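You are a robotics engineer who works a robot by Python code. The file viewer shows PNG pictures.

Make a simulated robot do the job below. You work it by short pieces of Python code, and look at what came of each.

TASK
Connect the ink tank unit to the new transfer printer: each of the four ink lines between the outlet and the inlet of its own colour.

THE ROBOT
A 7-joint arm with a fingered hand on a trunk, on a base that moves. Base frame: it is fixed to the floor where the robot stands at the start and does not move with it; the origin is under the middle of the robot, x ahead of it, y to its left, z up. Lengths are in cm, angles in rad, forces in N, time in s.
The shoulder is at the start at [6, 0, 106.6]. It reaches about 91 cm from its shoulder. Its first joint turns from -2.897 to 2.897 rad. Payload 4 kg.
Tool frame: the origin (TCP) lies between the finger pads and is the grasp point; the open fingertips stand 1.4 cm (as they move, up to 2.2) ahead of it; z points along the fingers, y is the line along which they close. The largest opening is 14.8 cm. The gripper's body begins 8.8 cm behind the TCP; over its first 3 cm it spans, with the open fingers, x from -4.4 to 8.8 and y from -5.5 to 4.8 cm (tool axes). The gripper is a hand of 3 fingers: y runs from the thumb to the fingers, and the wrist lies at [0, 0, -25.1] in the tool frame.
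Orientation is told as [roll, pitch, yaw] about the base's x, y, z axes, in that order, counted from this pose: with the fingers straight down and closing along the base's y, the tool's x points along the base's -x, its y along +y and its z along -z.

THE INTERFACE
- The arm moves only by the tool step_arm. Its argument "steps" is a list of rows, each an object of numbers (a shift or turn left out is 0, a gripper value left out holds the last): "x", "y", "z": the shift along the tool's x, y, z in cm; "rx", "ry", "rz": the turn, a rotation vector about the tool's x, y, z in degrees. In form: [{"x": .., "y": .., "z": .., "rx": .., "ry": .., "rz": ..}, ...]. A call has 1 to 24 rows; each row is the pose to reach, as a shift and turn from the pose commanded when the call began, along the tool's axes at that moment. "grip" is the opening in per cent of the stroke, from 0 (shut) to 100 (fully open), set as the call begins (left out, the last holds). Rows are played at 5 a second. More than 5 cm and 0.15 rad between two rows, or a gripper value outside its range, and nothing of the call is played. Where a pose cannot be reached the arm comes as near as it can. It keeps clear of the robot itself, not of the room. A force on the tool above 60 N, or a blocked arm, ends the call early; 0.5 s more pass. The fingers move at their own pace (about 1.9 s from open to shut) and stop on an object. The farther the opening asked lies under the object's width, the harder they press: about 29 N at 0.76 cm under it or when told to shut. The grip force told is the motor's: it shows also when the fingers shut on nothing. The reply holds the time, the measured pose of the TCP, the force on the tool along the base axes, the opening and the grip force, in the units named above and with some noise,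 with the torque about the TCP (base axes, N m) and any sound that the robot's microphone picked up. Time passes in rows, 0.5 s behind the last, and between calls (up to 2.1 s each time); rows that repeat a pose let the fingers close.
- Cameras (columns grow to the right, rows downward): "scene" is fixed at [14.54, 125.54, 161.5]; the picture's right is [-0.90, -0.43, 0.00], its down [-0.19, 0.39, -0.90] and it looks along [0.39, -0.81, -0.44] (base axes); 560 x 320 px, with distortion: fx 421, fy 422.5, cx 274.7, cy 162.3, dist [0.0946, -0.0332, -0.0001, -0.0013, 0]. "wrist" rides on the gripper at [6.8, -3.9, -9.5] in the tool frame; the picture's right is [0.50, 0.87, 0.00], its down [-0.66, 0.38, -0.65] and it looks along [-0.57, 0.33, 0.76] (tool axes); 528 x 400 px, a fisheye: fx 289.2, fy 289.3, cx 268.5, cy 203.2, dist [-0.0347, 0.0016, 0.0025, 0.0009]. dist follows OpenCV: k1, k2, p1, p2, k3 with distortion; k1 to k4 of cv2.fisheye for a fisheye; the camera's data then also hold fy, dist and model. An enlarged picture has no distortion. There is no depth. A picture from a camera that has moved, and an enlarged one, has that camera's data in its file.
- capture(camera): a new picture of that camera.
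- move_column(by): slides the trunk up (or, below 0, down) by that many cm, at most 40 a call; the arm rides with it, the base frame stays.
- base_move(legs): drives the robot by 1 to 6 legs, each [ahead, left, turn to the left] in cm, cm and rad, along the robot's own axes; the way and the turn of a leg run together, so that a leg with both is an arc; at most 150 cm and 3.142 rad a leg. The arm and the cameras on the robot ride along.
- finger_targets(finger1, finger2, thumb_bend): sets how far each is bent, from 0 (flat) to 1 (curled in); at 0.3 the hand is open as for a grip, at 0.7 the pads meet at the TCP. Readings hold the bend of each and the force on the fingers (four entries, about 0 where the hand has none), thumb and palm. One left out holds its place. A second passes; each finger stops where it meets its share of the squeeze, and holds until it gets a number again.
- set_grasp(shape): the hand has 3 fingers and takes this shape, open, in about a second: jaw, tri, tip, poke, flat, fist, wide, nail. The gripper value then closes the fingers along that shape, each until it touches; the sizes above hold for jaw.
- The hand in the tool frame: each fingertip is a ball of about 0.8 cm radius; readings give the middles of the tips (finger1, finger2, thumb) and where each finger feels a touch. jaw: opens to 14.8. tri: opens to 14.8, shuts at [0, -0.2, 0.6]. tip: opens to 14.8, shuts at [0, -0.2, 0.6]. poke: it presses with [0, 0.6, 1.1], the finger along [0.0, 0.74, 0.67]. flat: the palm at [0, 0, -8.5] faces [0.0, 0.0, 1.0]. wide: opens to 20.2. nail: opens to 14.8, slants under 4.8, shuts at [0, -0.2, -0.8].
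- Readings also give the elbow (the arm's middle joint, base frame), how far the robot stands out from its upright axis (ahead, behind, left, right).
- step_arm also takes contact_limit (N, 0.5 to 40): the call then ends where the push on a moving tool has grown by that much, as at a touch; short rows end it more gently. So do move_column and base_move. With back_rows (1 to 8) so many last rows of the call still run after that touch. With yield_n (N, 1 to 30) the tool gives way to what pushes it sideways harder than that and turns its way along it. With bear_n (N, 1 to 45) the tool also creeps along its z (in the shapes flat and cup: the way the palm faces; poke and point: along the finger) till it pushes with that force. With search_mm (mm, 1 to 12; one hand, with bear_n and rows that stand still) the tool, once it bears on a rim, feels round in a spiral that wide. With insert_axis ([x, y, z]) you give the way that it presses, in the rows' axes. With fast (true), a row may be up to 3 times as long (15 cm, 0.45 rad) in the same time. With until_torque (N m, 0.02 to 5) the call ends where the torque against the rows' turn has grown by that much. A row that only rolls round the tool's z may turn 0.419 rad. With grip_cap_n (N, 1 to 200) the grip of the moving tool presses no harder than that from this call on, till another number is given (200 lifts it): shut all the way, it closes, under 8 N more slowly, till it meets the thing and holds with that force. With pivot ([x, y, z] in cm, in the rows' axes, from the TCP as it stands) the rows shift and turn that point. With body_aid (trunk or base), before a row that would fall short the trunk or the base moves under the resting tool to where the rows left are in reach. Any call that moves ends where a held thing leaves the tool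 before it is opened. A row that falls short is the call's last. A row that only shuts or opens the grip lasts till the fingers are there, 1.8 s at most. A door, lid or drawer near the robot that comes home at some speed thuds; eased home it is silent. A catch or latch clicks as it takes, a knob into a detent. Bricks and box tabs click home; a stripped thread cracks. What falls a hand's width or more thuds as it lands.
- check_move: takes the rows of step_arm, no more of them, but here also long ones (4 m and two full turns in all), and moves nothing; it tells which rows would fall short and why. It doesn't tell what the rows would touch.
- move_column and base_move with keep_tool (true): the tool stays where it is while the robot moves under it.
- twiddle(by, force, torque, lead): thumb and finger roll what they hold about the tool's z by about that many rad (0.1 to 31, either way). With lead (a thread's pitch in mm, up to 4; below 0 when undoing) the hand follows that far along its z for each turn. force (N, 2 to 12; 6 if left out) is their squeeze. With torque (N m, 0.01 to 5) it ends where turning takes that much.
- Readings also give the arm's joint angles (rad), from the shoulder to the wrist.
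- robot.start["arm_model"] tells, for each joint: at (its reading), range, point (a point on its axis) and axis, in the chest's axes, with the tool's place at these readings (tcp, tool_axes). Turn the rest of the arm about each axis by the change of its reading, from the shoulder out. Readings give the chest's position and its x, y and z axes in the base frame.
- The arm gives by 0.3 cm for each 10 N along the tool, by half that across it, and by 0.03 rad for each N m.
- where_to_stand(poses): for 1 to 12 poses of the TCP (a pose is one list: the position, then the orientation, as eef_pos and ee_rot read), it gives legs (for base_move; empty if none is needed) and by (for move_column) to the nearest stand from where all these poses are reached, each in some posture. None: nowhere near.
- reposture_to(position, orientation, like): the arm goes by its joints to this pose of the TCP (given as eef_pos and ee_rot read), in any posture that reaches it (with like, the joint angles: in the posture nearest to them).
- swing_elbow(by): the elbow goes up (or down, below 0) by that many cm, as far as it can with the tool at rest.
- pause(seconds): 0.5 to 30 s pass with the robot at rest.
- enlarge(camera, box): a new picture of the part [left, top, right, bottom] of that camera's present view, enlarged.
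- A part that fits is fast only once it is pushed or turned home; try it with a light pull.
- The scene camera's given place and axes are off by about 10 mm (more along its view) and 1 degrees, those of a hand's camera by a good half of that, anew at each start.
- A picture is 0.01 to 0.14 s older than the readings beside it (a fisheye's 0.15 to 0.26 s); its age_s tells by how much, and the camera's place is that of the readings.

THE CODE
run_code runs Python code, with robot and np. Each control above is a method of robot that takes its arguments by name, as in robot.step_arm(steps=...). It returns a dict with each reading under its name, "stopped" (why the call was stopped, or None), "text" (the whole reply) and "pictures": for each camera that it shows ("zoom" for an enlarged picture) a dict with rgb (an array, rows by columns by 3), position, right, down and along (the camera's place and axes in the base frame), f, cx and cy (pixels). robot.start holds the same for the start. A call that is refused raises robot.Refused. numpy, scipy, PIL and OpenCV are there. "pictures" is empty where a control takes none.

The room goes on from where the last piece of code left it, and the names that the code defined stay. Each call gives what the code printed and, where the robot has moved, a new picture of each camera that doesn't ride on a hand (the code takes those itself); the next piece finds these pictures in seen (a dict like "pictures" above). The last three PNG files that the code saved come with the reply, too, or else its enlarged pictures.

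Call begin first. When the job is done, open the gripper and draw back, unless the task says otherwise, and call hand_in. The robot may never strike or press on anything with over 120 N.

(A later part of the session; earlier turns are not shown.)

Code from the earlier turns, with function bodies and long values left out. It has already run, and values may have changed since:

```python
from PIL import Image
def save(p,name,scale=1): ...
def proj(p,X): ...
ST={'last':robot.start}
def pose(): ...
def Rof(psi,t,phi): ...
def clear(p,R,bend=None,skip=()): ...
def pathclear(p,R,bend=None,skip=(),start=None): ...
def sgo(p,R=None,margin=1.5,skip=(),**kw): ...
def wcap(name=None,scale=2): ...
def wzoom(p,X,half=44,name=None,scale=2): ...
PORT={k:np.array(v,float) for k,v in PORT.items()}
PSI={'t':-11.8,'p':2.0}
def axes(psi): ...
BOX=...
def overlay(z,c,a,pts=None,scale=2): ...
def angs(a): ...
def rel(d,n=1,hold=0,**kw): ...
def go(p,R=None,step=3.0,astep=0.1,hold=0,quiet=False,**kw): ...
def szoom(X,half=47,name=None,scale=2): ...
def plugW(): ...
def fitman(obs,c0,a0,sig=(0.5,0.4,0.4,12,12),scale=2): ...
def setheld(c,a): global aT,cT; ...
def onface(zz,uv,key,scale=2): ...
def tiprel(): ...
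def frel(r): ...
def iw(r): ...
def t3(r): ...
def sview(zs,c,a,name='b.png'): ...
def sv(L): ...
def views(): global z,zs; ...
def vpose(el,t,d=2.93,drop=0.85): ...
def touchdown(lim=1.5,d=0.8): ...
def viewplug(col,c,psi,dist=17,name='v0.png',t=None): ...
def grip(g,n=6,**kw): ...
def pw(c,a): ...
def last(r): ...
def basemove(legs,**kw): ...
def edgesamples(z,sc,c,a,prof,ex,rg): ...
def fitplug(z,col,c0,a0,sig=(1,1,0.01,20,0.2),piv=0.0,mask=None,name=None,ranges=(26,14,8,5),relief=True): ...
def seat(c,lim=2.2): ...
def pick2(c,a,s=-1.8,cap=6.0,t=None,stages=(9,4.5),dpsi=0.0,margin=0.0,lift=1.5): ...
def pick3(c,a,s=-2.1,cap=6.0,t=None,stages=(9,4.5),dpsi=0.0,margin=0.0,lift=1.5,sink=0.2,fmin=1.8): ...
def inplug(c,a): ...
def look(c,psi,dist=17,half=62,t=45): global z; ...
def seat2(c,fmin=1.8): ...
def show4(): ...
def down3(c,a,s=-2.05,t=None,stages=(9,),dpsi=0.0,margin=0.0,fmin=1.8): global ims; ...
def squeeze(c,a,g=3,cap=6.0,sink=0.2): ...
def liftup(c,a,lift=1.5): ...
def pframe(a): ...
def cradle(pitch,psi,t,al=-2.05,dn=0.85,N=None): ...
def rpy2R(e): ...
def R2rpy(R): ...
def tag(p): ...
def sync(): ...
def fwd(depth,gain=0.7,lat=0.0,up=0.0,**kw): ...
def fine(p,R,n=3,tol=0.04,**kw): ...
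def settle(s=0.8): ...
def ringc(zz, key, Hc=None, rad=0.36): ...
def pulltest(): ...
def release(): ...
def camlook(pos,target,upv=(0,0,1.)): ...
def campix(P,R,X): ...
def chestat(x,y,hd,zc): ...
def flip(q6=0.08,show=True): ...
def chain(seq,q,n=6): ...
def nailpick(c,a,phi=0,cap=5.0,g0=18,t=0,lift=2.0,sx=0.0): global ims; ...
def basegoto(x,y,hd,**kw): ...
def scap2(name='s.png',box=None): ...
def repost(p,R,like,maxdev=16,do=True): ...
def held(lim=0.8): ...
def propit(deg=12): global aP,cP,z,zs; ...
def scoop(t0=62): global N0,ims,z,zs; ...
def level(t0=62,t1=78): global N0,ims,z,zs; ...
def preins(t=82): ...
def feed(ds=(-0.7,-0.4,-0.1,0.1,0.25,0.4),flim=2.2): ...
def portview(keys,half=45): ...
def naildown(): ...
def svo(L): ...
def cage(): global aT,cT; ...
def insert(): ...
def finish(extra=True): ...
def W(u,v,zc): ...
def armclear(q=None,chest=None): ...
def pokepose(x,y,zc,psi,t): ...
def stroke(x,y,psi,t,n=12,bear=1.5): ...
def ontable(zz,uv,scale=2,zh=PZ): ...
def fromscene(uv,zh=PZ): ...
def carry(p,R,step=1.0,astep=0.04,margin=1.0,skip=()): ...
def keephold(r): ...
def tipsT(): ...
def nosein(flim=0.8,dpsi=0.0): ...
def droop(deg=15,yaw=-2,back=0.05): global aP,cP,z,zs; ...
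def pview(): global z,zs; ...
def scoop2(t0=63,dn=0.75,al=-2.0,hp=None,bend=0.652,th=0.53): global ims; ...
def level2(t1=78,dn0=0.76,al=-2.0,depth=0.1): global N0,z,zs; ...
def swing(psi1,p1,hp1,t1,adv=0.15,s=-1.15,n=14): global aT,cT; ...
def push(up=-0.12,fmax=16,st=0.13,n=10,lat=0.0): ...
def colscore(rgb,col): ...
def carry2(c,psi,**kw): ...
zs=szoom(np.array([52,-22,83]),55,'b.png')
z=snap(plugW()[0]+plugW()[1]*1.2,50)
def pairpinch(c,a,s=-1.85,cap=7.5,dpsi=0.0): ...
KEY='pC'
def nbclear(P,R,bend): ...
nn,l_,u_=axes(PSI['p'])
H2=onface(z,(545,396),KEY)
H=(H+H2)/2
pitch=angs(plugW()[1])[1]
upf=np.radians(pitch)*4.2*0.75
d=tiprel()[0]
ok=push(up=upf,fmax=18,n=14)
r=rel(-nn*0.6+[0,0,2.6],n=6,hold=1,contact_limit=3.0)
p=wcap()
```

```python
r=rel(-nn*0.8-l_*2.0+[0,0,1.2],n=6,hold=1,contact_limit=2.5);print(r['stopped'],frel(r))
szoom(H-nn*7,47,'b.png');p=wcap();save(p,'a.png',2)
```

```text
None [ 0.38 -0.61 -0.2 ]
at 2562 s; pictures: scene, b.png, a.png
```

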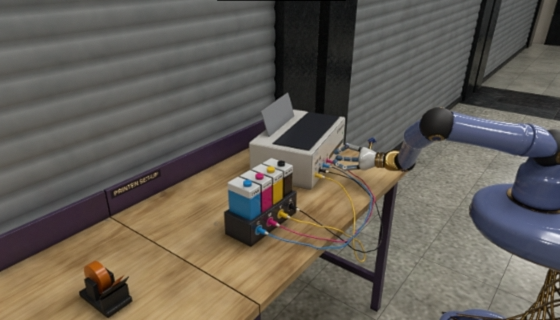

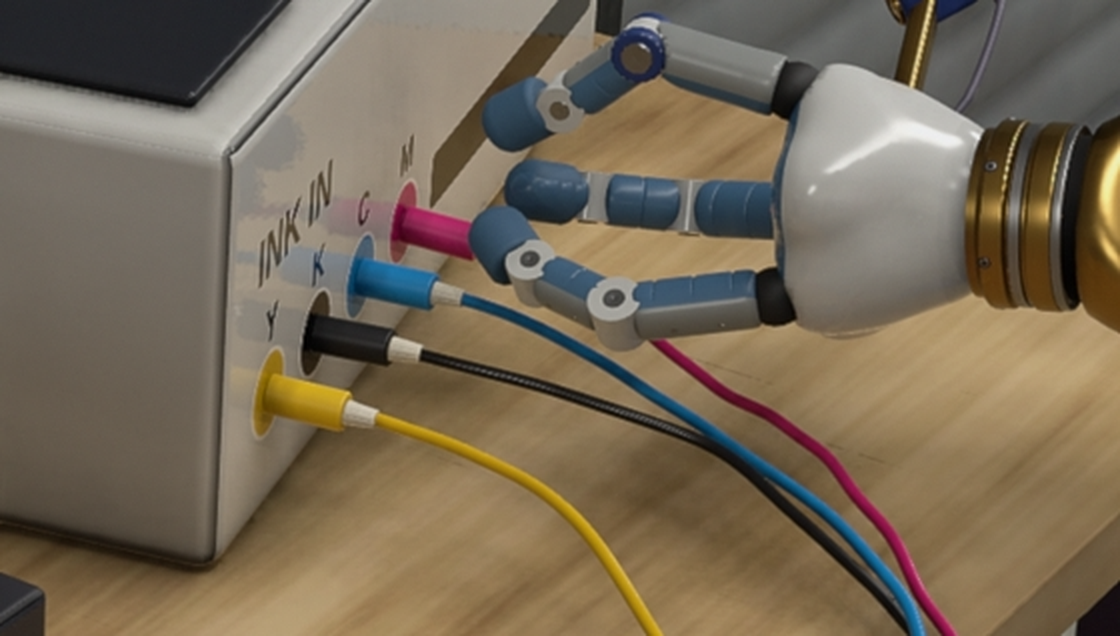

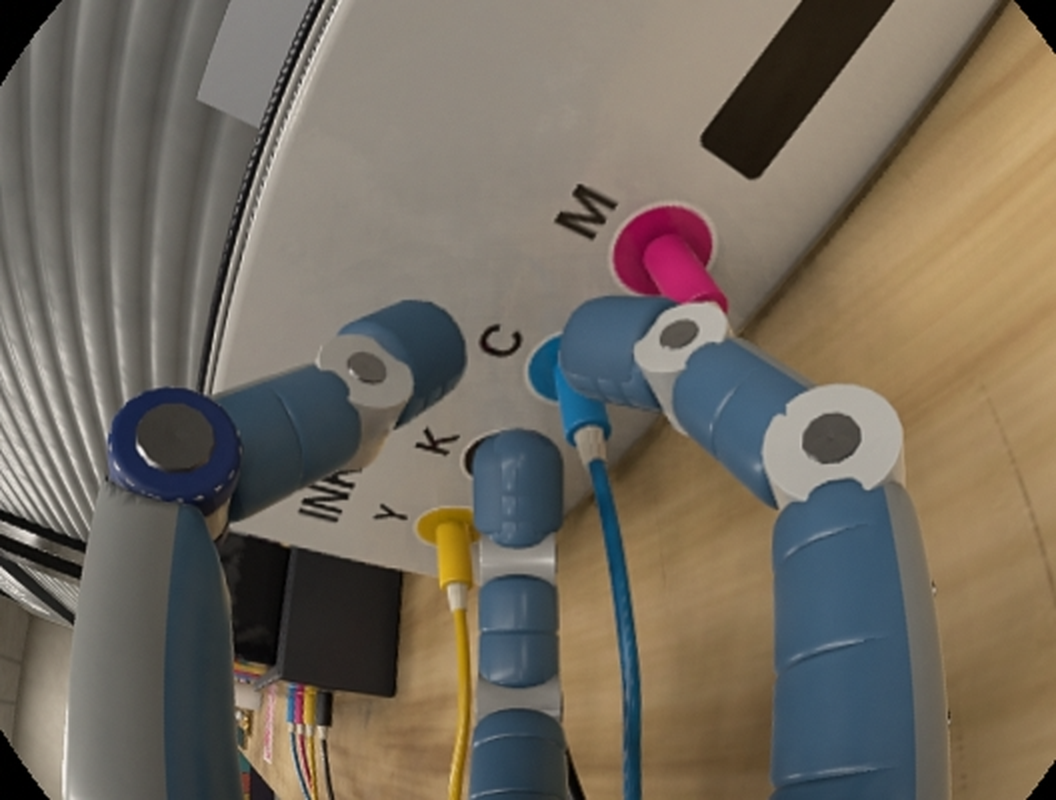

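```python
r=rel(-nn*2+[0,0,5],n=6,hold=1,contact_limit=3.0);print(r['stopped'],frel(r))
r=sgo([50,-16,104],Rof(0,60,-90));settle(0.5);print(pose()[0])
portview(['pY','pK','pC','pM'])
szoom(PORT['pK']-nn*3+[0,-2,0],30,'b.png');szoom((PORT['tY']+PORT['tM'])/2-nn*2+[0,0,4],47,'c.png')
```

```text
None [-0.21 -0.19  0.1 ]
t 2565.4 pos [50.04, -16.04, 104.16] rot [-1.045, 0.0, 1.57] F [0.2, -0.1, 0.4] open 2.19 gf 0.0 stop None
[ 50.   -16.18 104.17]
at 2566 s; pictures: scene, a.png, b.png, c.png
```

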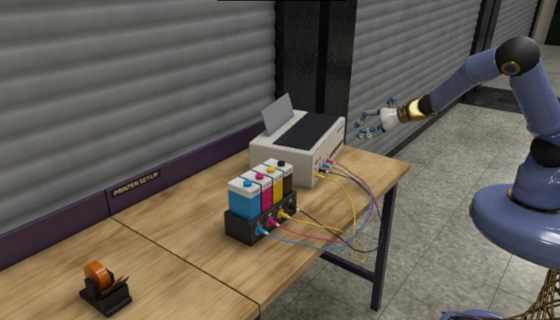

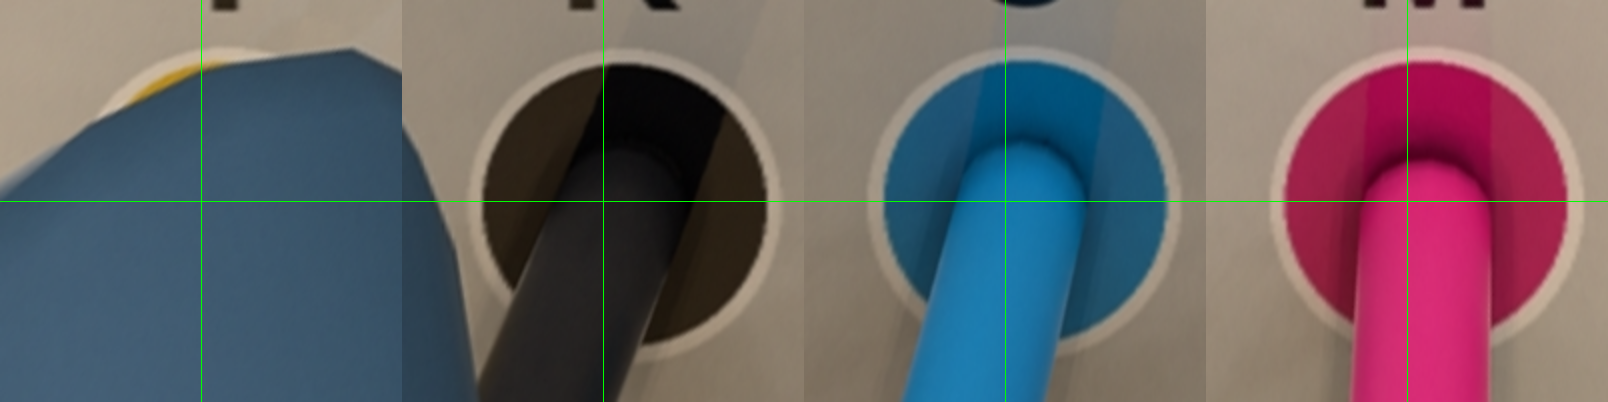

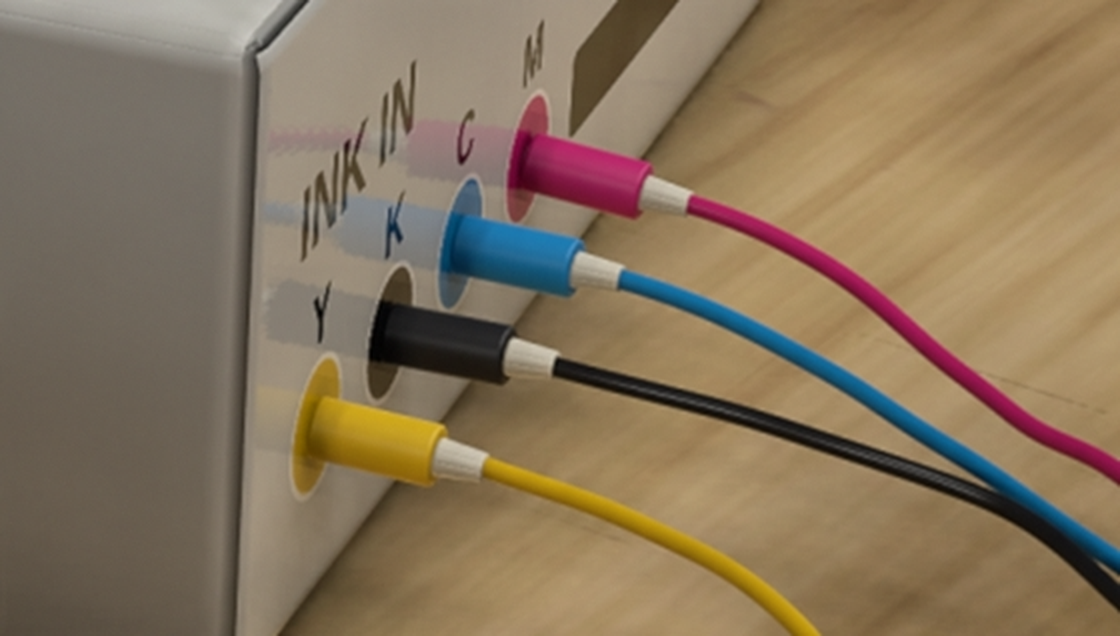

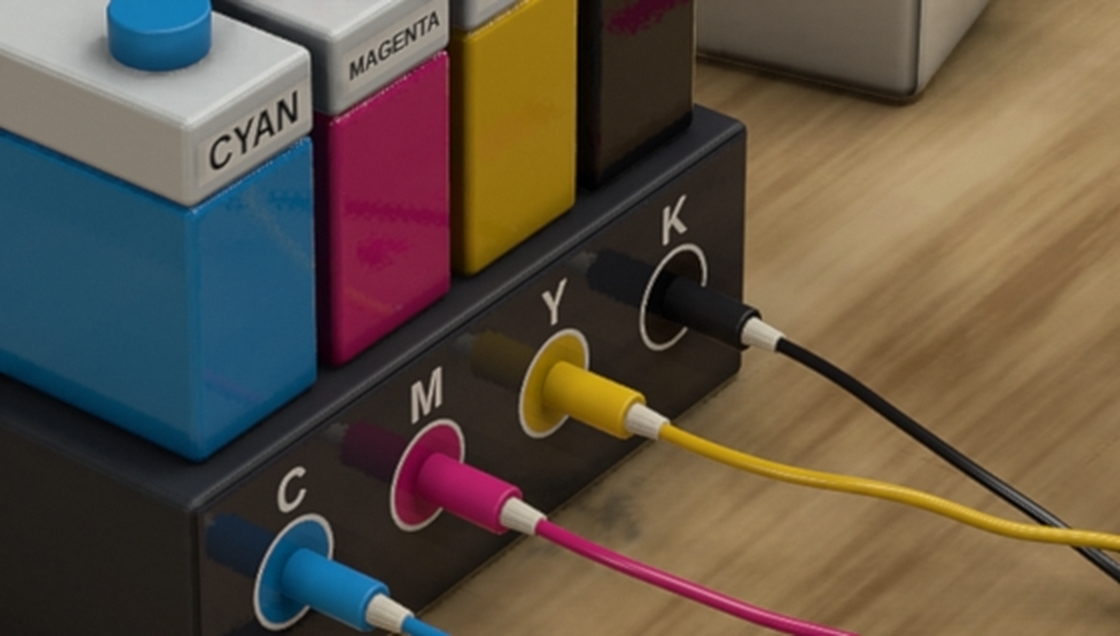

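```python
print(BOX['printer'])
Rt=Rof(1.7,22,-90);Pt=np.array([60.0,-12.5,103.5]);print(pathclear(Pt,Rt),Pt+Rt@np.array([6.8,-3.9,-9.5]))
r=sgo(Pt,Rt);settle(0.6)
p=wcap();save(p,'a.png',2)
zz=wzoom(p,(PORT['pM']+PORT['pC'])/2-nn*1.2,48);save(zz,'b.png',2)
zz2=wzoom(p,(PORT['pK']+PORT['pY'])/2-nn*1.2,48);save(zz2,'c.png',2)
```

```text
(array([ 77.43, -21.96,  89.72]), array([[ 1.  ,  0.03,  0.  ],
       [-0.03,  1.  ,  0.  ],
       [ 0.  ,  0.  ,  1.  ]]), array([13.  , 18.9 ,  7.57]))
(5.85, 'printer', 17) [ 60.26 -19.3  113.77]
t 2567.7 pos [59.98, -12.32, 103.32] rot [-0.378, -0.001, 1.601] F [0.2, 0.3, -1.0] open 2.19 gf 0.0 stop None
at 2568 s; pictures: scene, a.png, b.png, c.png
```

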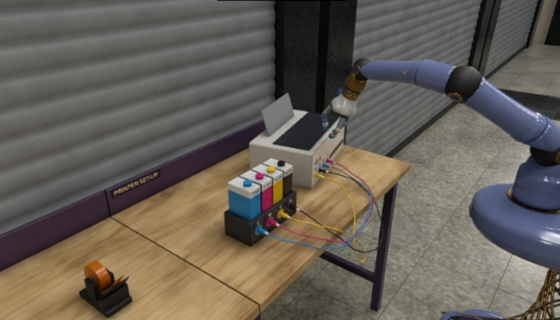

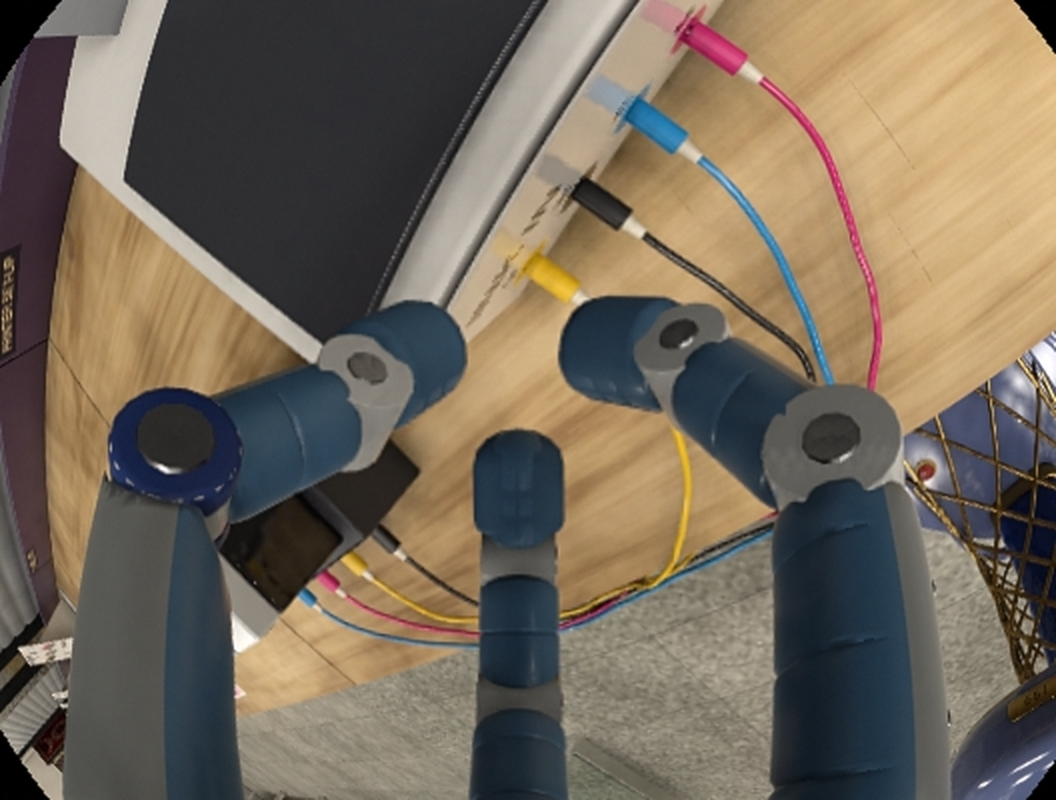

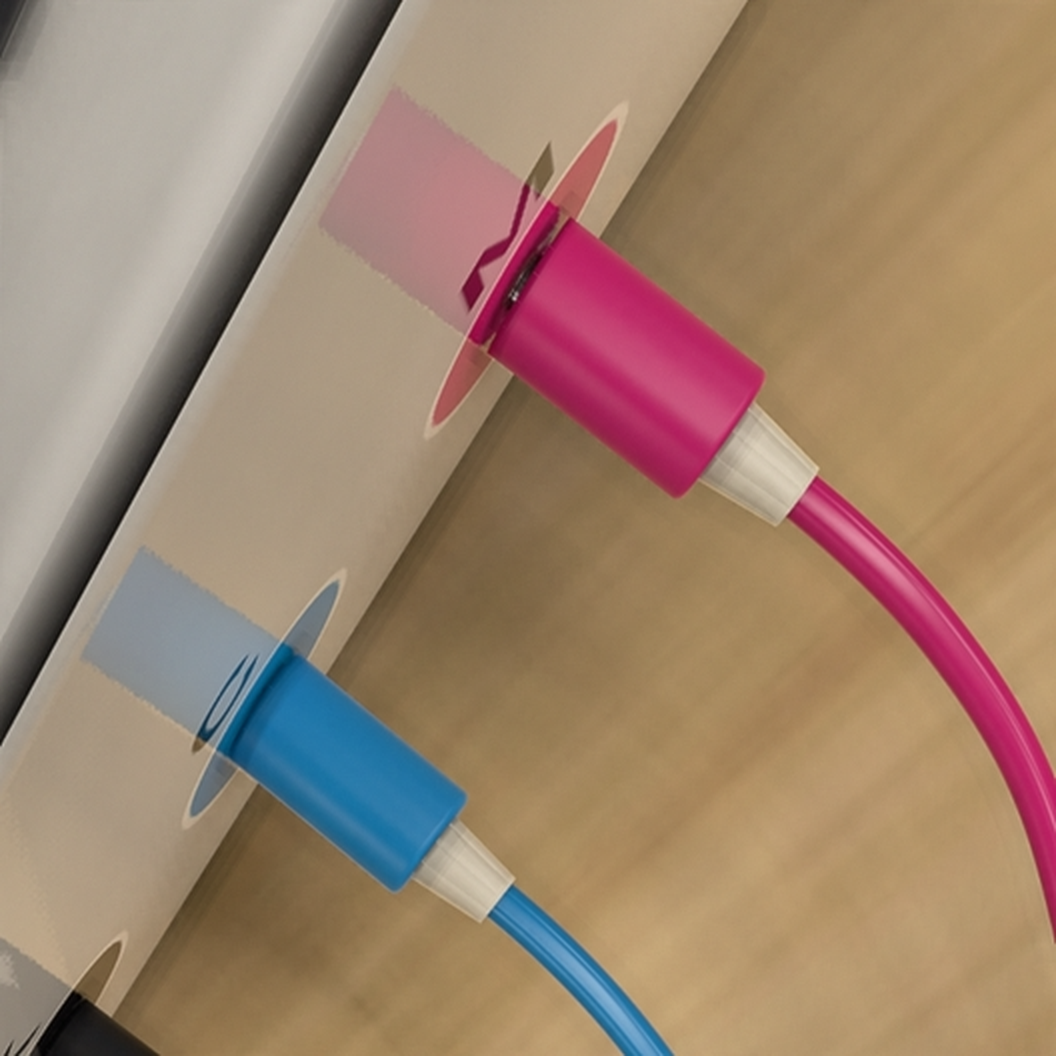

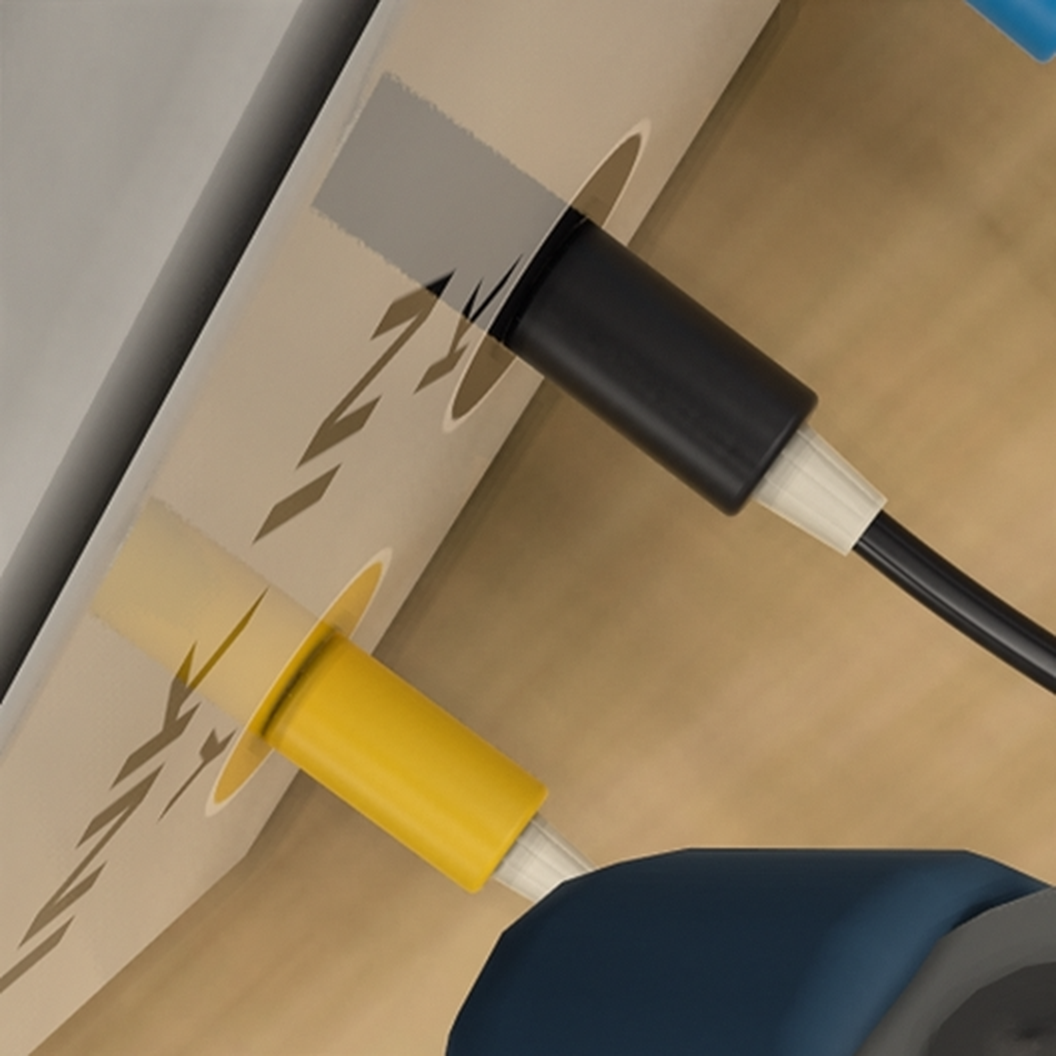

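```python
KEY='pM';H=PORT['pM'].copy();nn,l_,u_=axes(PSI['p'])
cT=np.array([0.0,-0.22,2.6]);aT=np.array([0,-np.sin(np.radians(8)),np.cos(np.radians(8))])
Rg=Rof(PSI['p'],81,-90);Pg=H+nn*0.68-Rg@(cT+2.23*aT);print(Pg,angs(Rg@aT),clear(Pg,Rg))
r=sgo([54,-19,100],Rof(PSI['p'],60,-90))
r=sgo(Pg+[0,0,4.5]-nn*1.0,Rg,margin=1.0)
r=go(Pg+[0,0,2.6]-nn*0.2,Rg,step=0.5,hold=2,contact_limit=3.0);settle(0.6)
p=wcap();save(p,'a.png',2);z=wzoom(p,H-nn*1.5,62);save(z,'v0.png',2);szoom(H-nn*5,47,'b.png')
```

```text
[ 59.65 -21.51  86.79] [ 1.72 -1.  ] (1.36, 'table', 0)
t 2570.1 pos [54.28, -19.1, 99.75] rot [-1.046, 0.0, 1.604] F [0.3, 0.6, -0.4] open 2.19 gf 0.2 stop None
t 2571.4 pos [58.75, -21.49, 91.42] rot [-1.413, -0.001, 1.598] F [0.7, -0.3, 0.7] open 2.19 gf 0.0 stop None
t 2572.9 pos [59.36, -21.51, 89.24] rot [-1.413, -0.003, 1.598] F [-0.9, 1.2, -0.1] open 2.19 gf 0.1 stop None
at 2574 s; pictures: scene, a.png, v0.png, b.png
```

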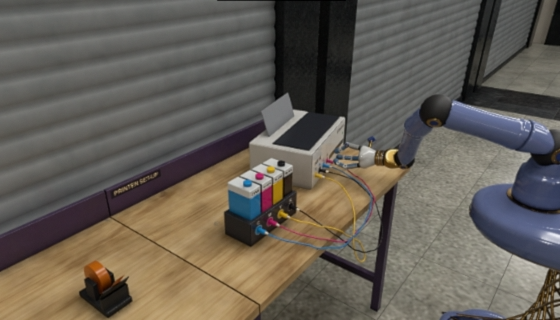

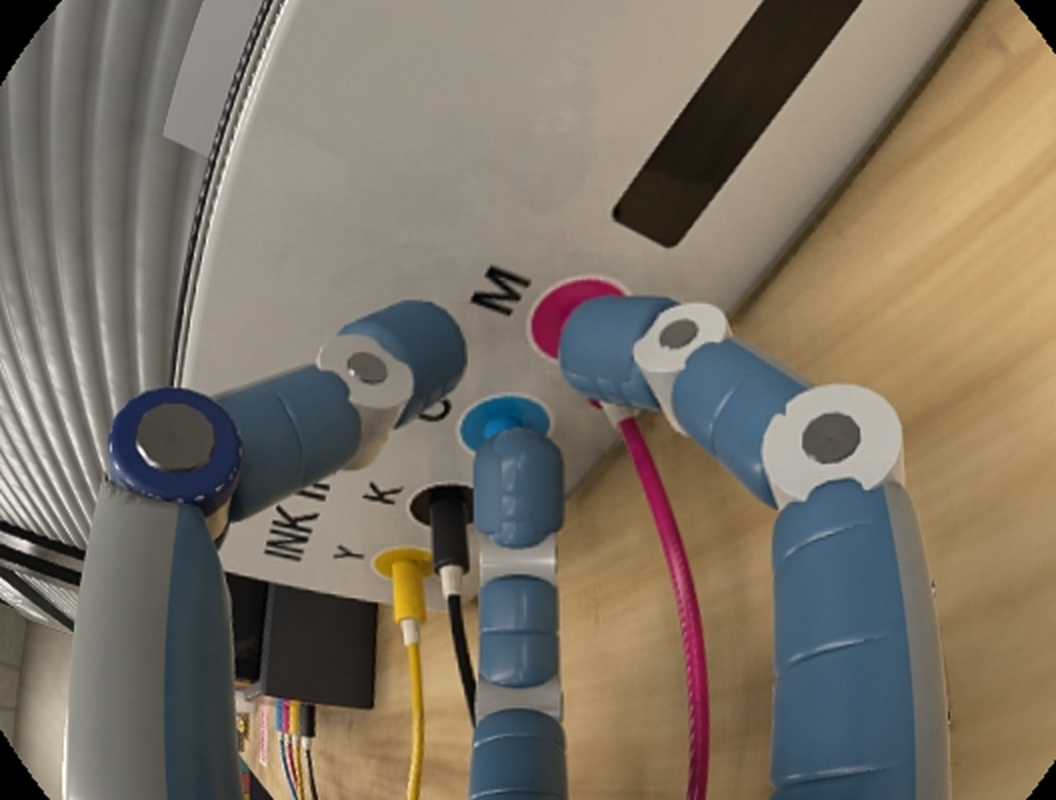

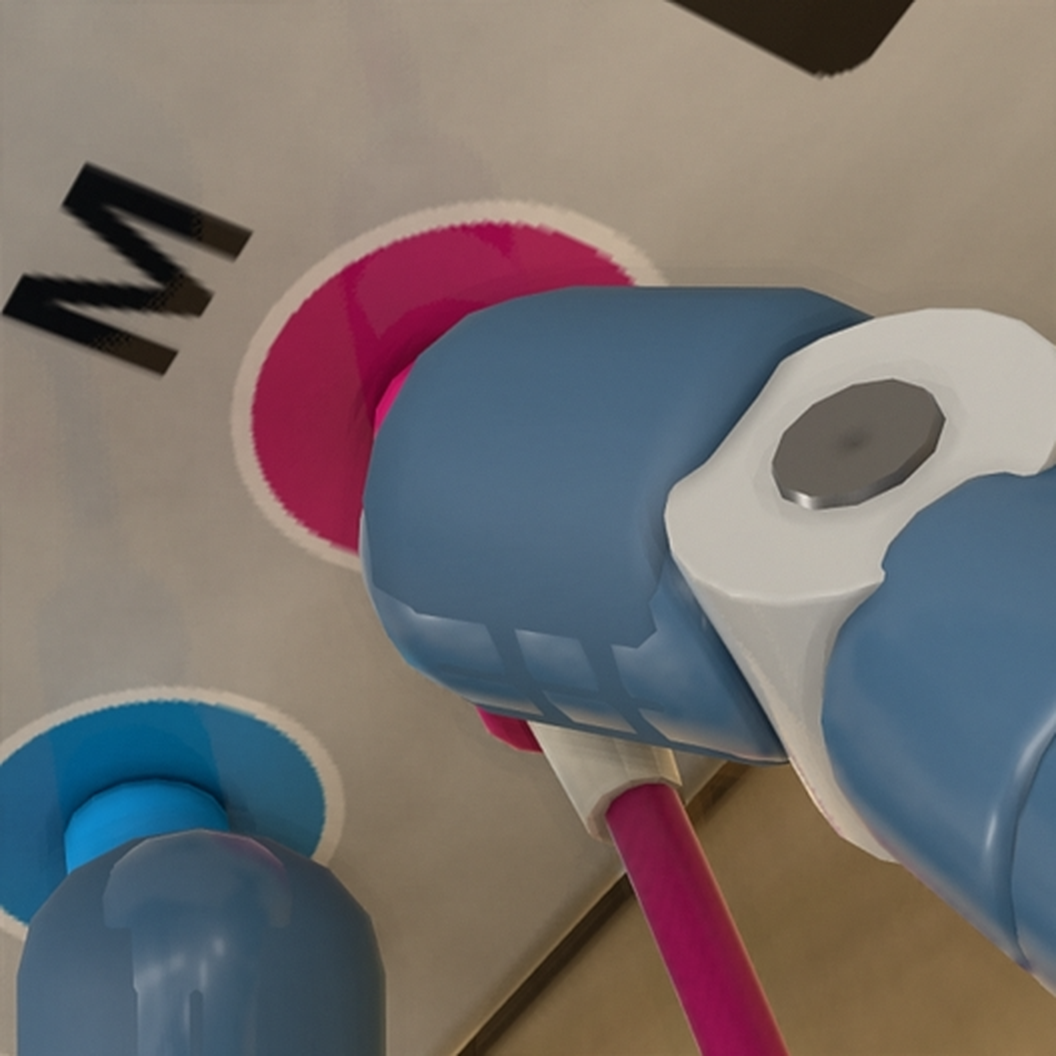

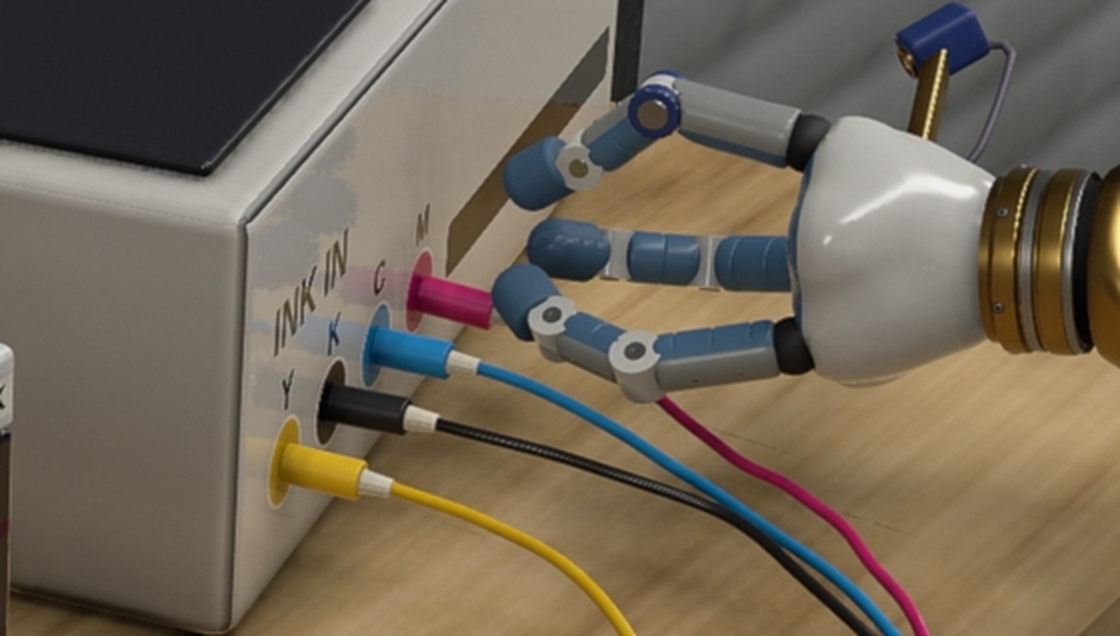

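```python
r=go(Pg,Rg,step=0.4,hold=2,contact_limit=3.0);r=settle(0.6);t3(r);sync();print(tiprel())
views();p=wcap();save(p,'a.png',2)
```

```text
t 2575.6 pos [59.74, -21.33, 86.73] rot [-1.412, -0.007, 1.61] F [0.0, -0.2, 1.1] open 2.19 gf 0.1 stop None
open 2.19 [[1.71, 0.86, 0.52], [-1.65, 0.99, 0.63], [-0.01, -1.88, 0.59]] ff [0.0, 0.0, 0.0] gf 0.0 None [-0.02, -0.08, -0.3] None
[0.72 0.13 0.05]
at 2576 s; pictures: scene, v0.png, b.png, a.png
```

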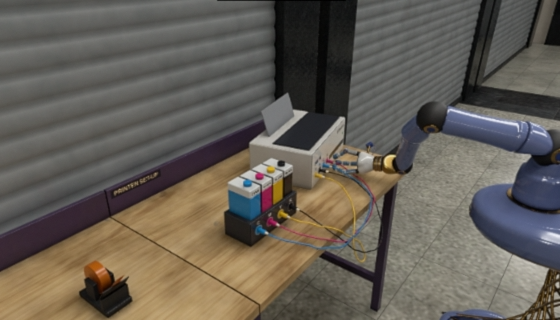

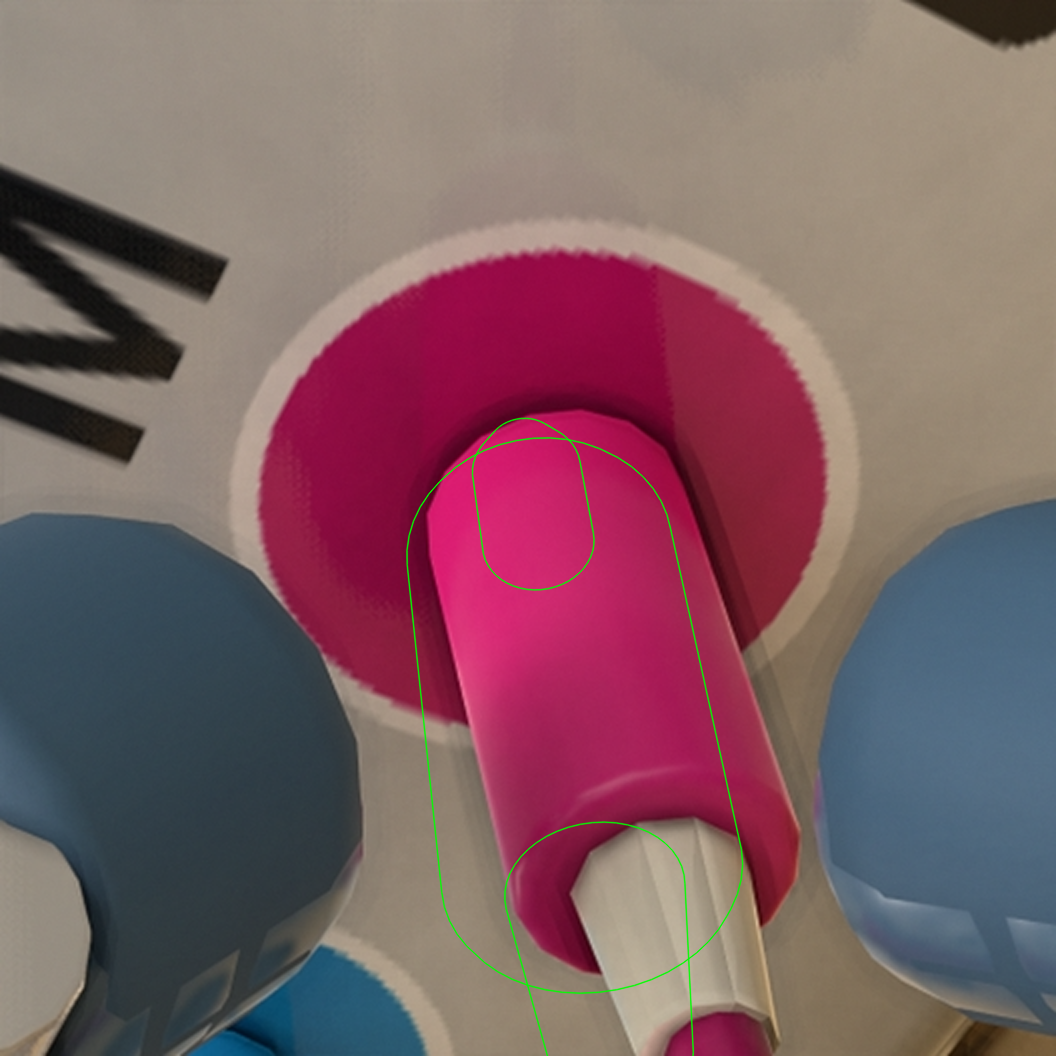

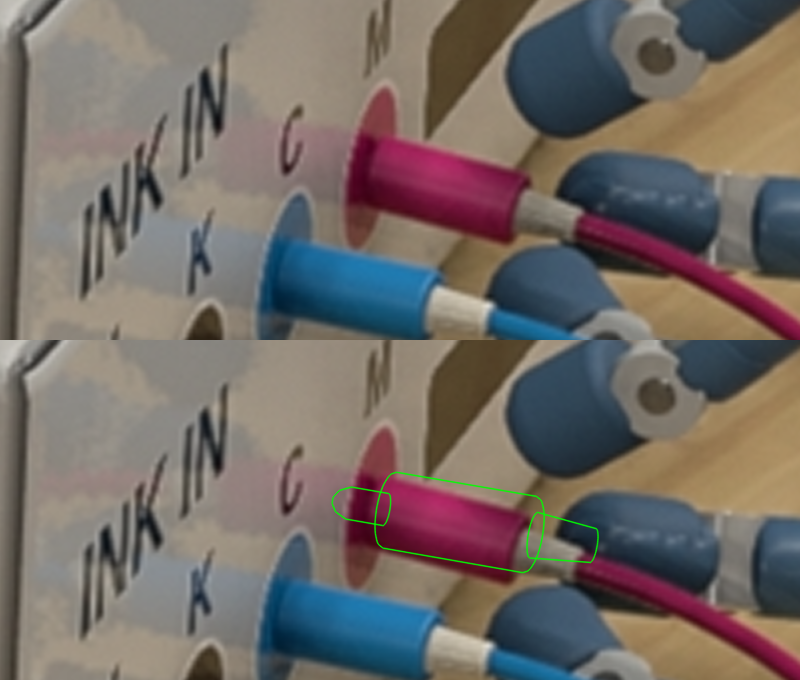

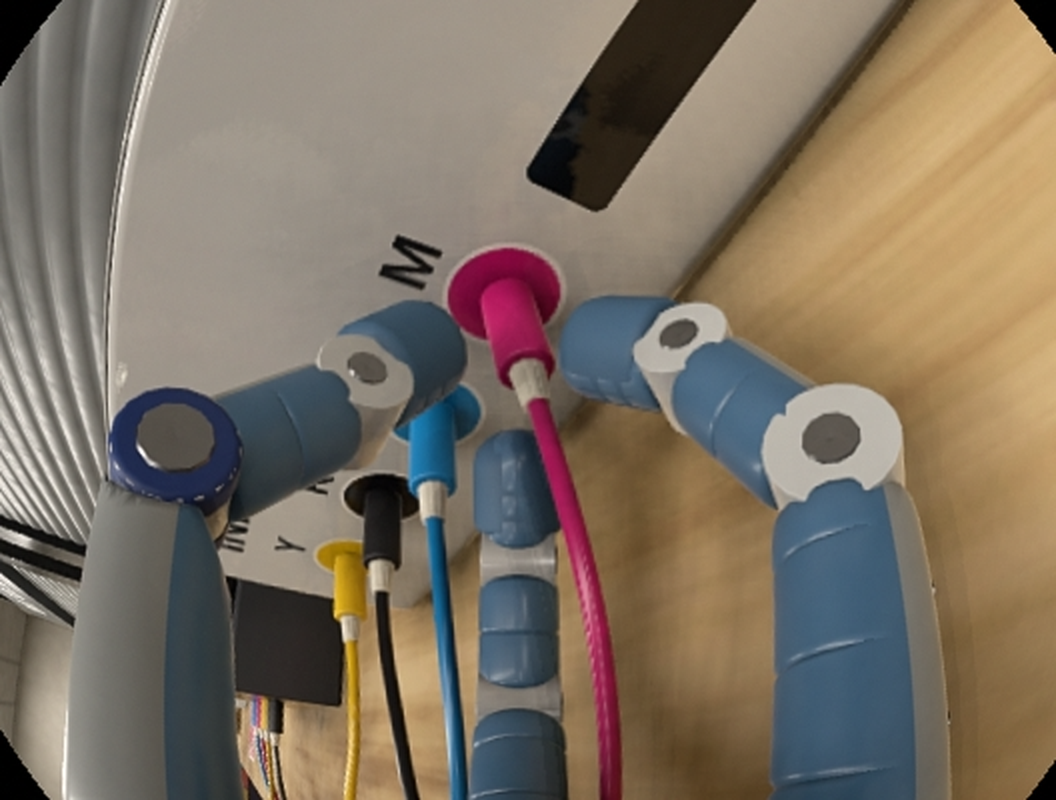

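```python
H=onface(z,(545,480),KEY);print(H)
off=(proj(zs,[H])[0]+.5)*2-.5-sv([(372,168)])[0];print(off)
c,a=fitman([(z,'B',[(428,515),(445,470),(485,430),(530,411),(580,410),(630,421),(668,448),(735,635),(800,835),(796,880),(465,710),(515,915),(550,955),(595,972)],1.5),
 (z,'R',[(575,900),(630,1045),(755,880),(778,1035)],1.5),
 (zs,'B',svo([(385,136),(450,153),(527,175),(370,206),(440,224),(508,242)]),0.7)],H-nn*1.46,nn,sig=(0.3,0.3,0.3,6,6))
Image.fromarray(overlay(z,c,a)).save('v0.png');sview(zs,c,a)
P,R=pose();print('tip',c+2.23*a-H);inplug(c,a)
G=P+R@np.array([0,-0.05,0.6]);e=(c-a*2.05)-G;print('centre error n,l,u',e@nn,e@l_,e@u_)
```

```text
[ 63.81 -21.49  86.69]
[ 3.16 -4.85]
fit [ 62.32 -21.48  86.54] [0.94 4.65] dx [-0.03 -0.05 -0.15  0.78  4.65] rms 0.9 sd [0.03 0.02 0.01 0.52 0.46]
tip [0.73 0.04 0.03]
tips in plug frame: along [-2.26 -2.25 -1.57] lat [-1.58  1.78  0.14] up [-0.44 -0.58  2.21]
centre error n,l,u -0.01996085719544747 -0.13214652281044956 -0.4337050596354999
at 2576 s; pictures: v0.png, b.png
```

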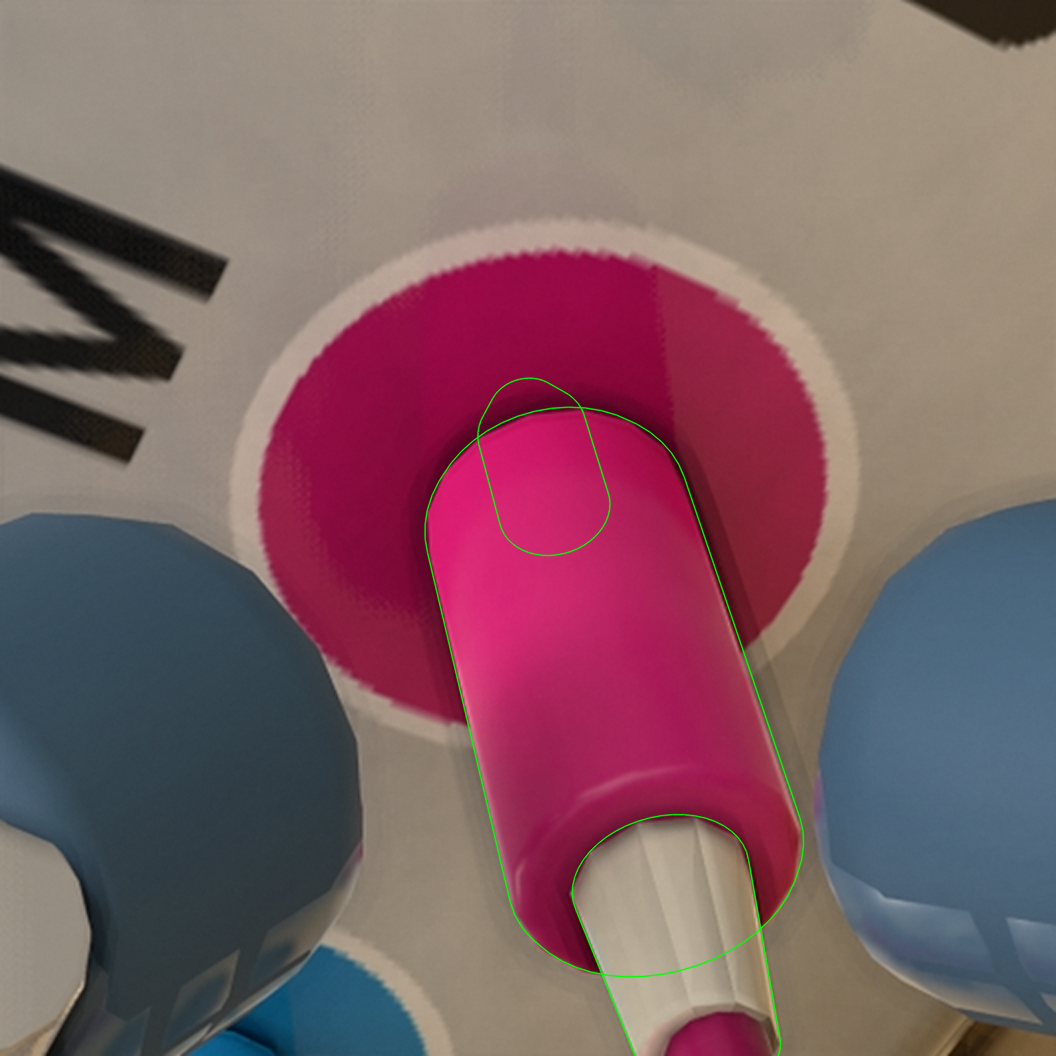

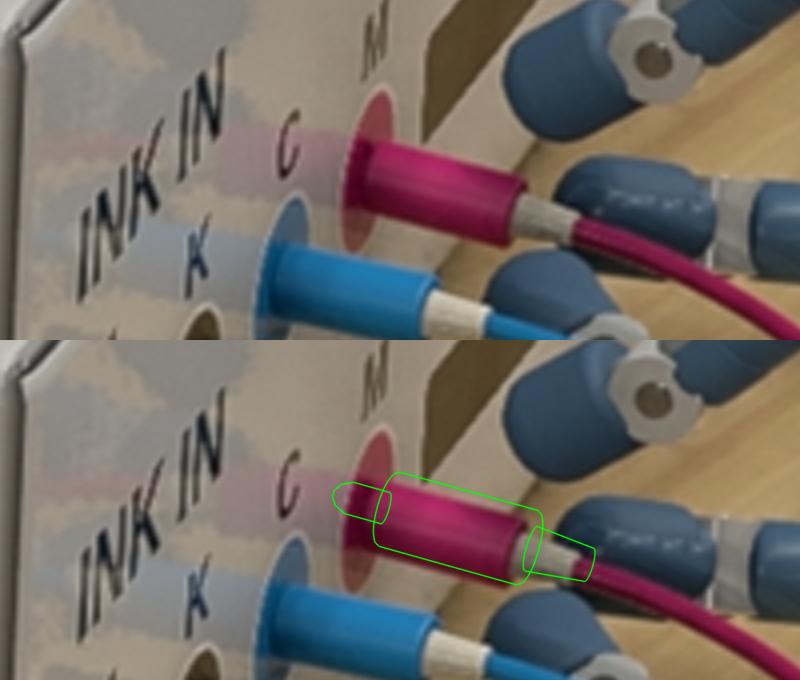

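```python
r=rel(-l_*0.12-u_*0.38-nn*0.03,n=3,hold=2);sync()
r=grip(0,8,grip_cap_n=10);r=settle(0.5);t3(r);print(frel(r));sync();setheld(c,a);print(tiprel())
for i in range(10):
    f=frel(r)
    r=rel(nn*0.1+u_*(0.06 if (i<4 and f[2]>-2) else 0)+l_*np.clip(f[1]*0.02,-0.03,0.03),n=2,hold=3);sync();iw(r)
    if frel(r)[0]<-14:break
settle(0.5);views()
```

```text
open 0.0 [[0.69, 0.41, 0.71], [-0.82, 0.52, 0.57], [-0.06, -0.72, 0.6]] ff [7.3, 7.3, 7.8] gf 10.0 [[0.17, 0.22, 0.69], [-0.47, 0.34, 0.57], [-0.02, -0.23, 0.8]] [-0.5, 0.1, 0.67] None
[-0.5   0.11  0.67]
in hand [ 0.01 -0.48  2.67] [ 0.02 -0.24  0.97]
[0.73 0.02 0.03]
tip [0.65 0.03 0.18] F [-3.06  0.32  0.11] ff [7.7, 7.9, 7.7] [[0.69, 0.41, 0.71], [-0.06, -0.72, 0.6]] None []
tip [0.67 0.06 0.17] F [-4.23 -0.83  0.76] ff [8.2, 7.8, 8.0] [[0.69, 0.41, 0.71], [-0.06, -0.72, 0.6]] None []
tip [0.67 0.12 0.14] F [-5.54  0.22  0.12] ff [8.4, 8.2, 7.7] [[0.69, 0.41, 0.71], [-0.06, -0.72, 0.6]] None []
tip [0.7  0.08 0.18] F [-7.53  0.04  0.42] ff [8.7, 8.6, 8.1] [[0.69, 0.41, 0.71], [-0.06, -0.72, 0.6]] None []
tip [0.85 0.14 0.24] F [-8.85  0.04  0.32] ff [9.0, 8.7, 8.1] [[0.69, 0.41, 0.71], [-0.06, -0.72, 0.6]] None []
tip [0.86 0.15 0.23] F [-9.73 -0.1   0.56] ff [9.1, 8.7, 8.5] [[0.69, 0.41, 0.71], [-0.06, -0.72, 0.6]] None []
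tip [0.87 0.01 0.32] F [-11.81   0.45   1.05] ff [9.1, 9.6, 9.5] [[0.69, 0.41, 0.71], [-0.06, -0.72, 0.6]] None []
tip [0.89 0.   0.33] F [-14.11   0.53   1.83] ff [9.5, 9.9, 9.8] [[0.72, 0.38, 0.61], [-0.06, -0.72, 0.6]] None []
at 2590 s; pictures: scene, v0.png, b.png
```

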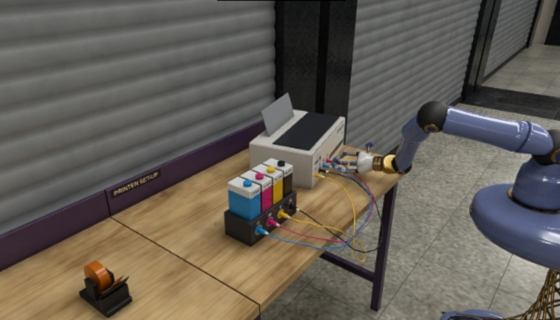

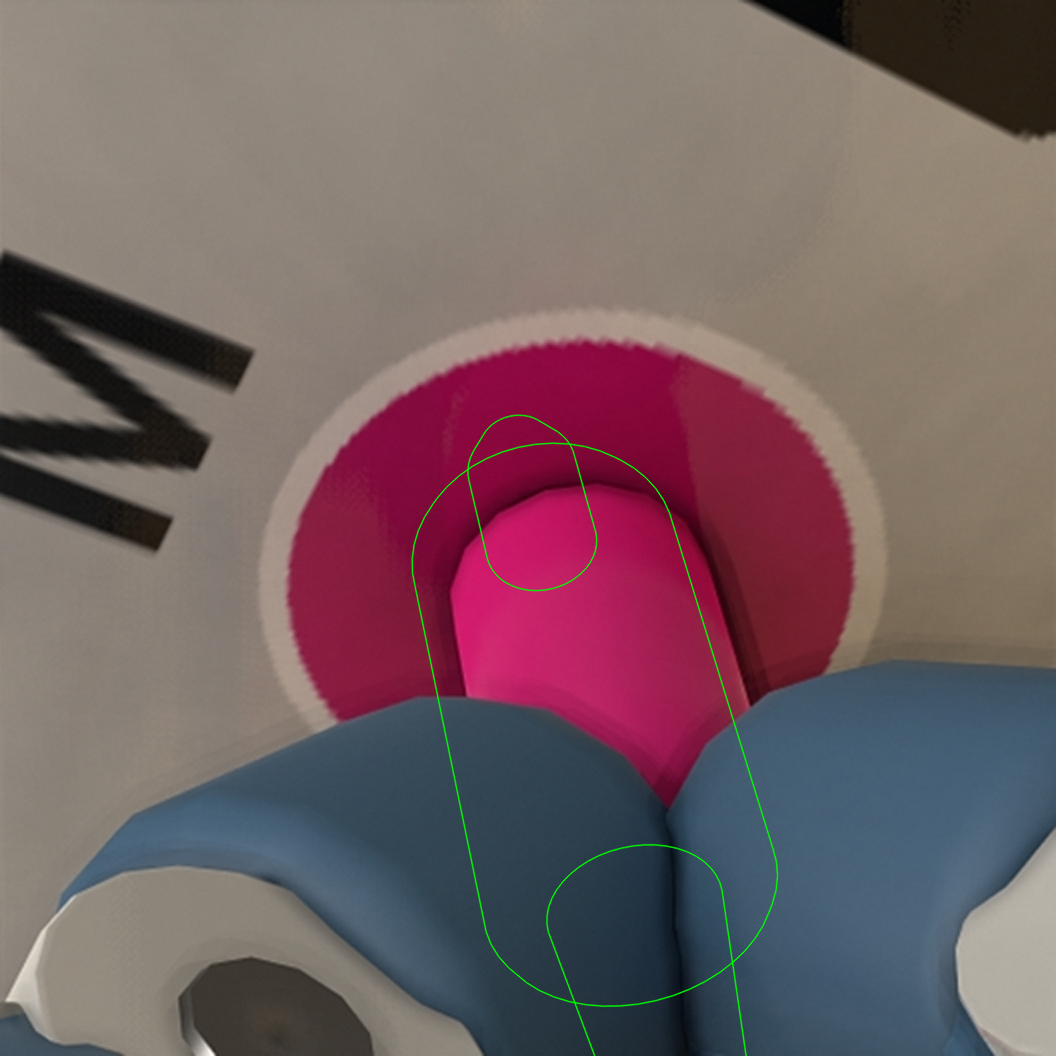

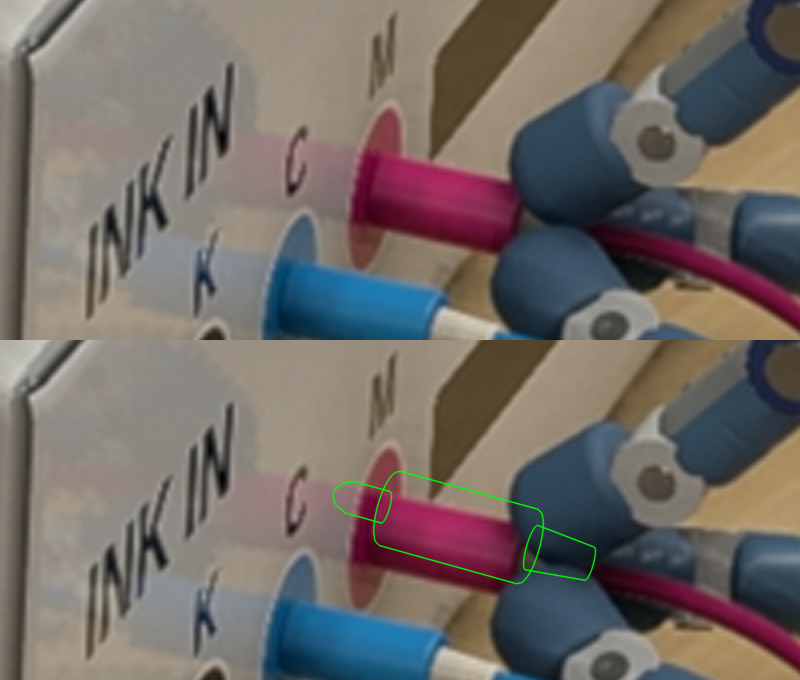

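```python
pulltest()
r=rel(nn*0.1,n=2,hold=2);print(frel(r))
r=grip(15,8,grip_cap_n=200);t3(r)
r=rel(-nn*0.6+[0,0,2.6],n=6,hold=1,contact_limit=3.0);print(r['stopped'],frel(r))
szoom(H-nn*7,47,'b.png');p=wcap();save(p,'a.png',2)
```

```text
pull [0.86 0.02 0.34] [-10.27   0.23   1.32]
  pull [0.84 0.02 0.34] [-8.53  0.75  1.12]
  pull [0.94 0.02 0.24] [-5.05 -0.36  0.33]
  pull [0.92 0.02 0.24] [-2.88 -0.55  0.68]
  pull [0.86 0.02 0.18] [-1.95  0.48  0.2 ]
  pull [0.84 0.02 0.19] [-0.69  0.48  0.62]
  pull [0.9  0.02 0.33] [ 2.7  -0.22  0.95]
[ 0.05 -0.19  0.  ]
open 2.27 [[1.71, 0.95, 0.62], [-1.75, 0.96, 0.58], [-0.02, -1.94, 0.62]] ff [0.1, 0.0, 0.0] gf 0.0 None [0.03, 0.13, -0.17] None
None [ 0.18 -0.81 -0.4 ]
at 2603 s; pictures: scene, b.png, a.png
```

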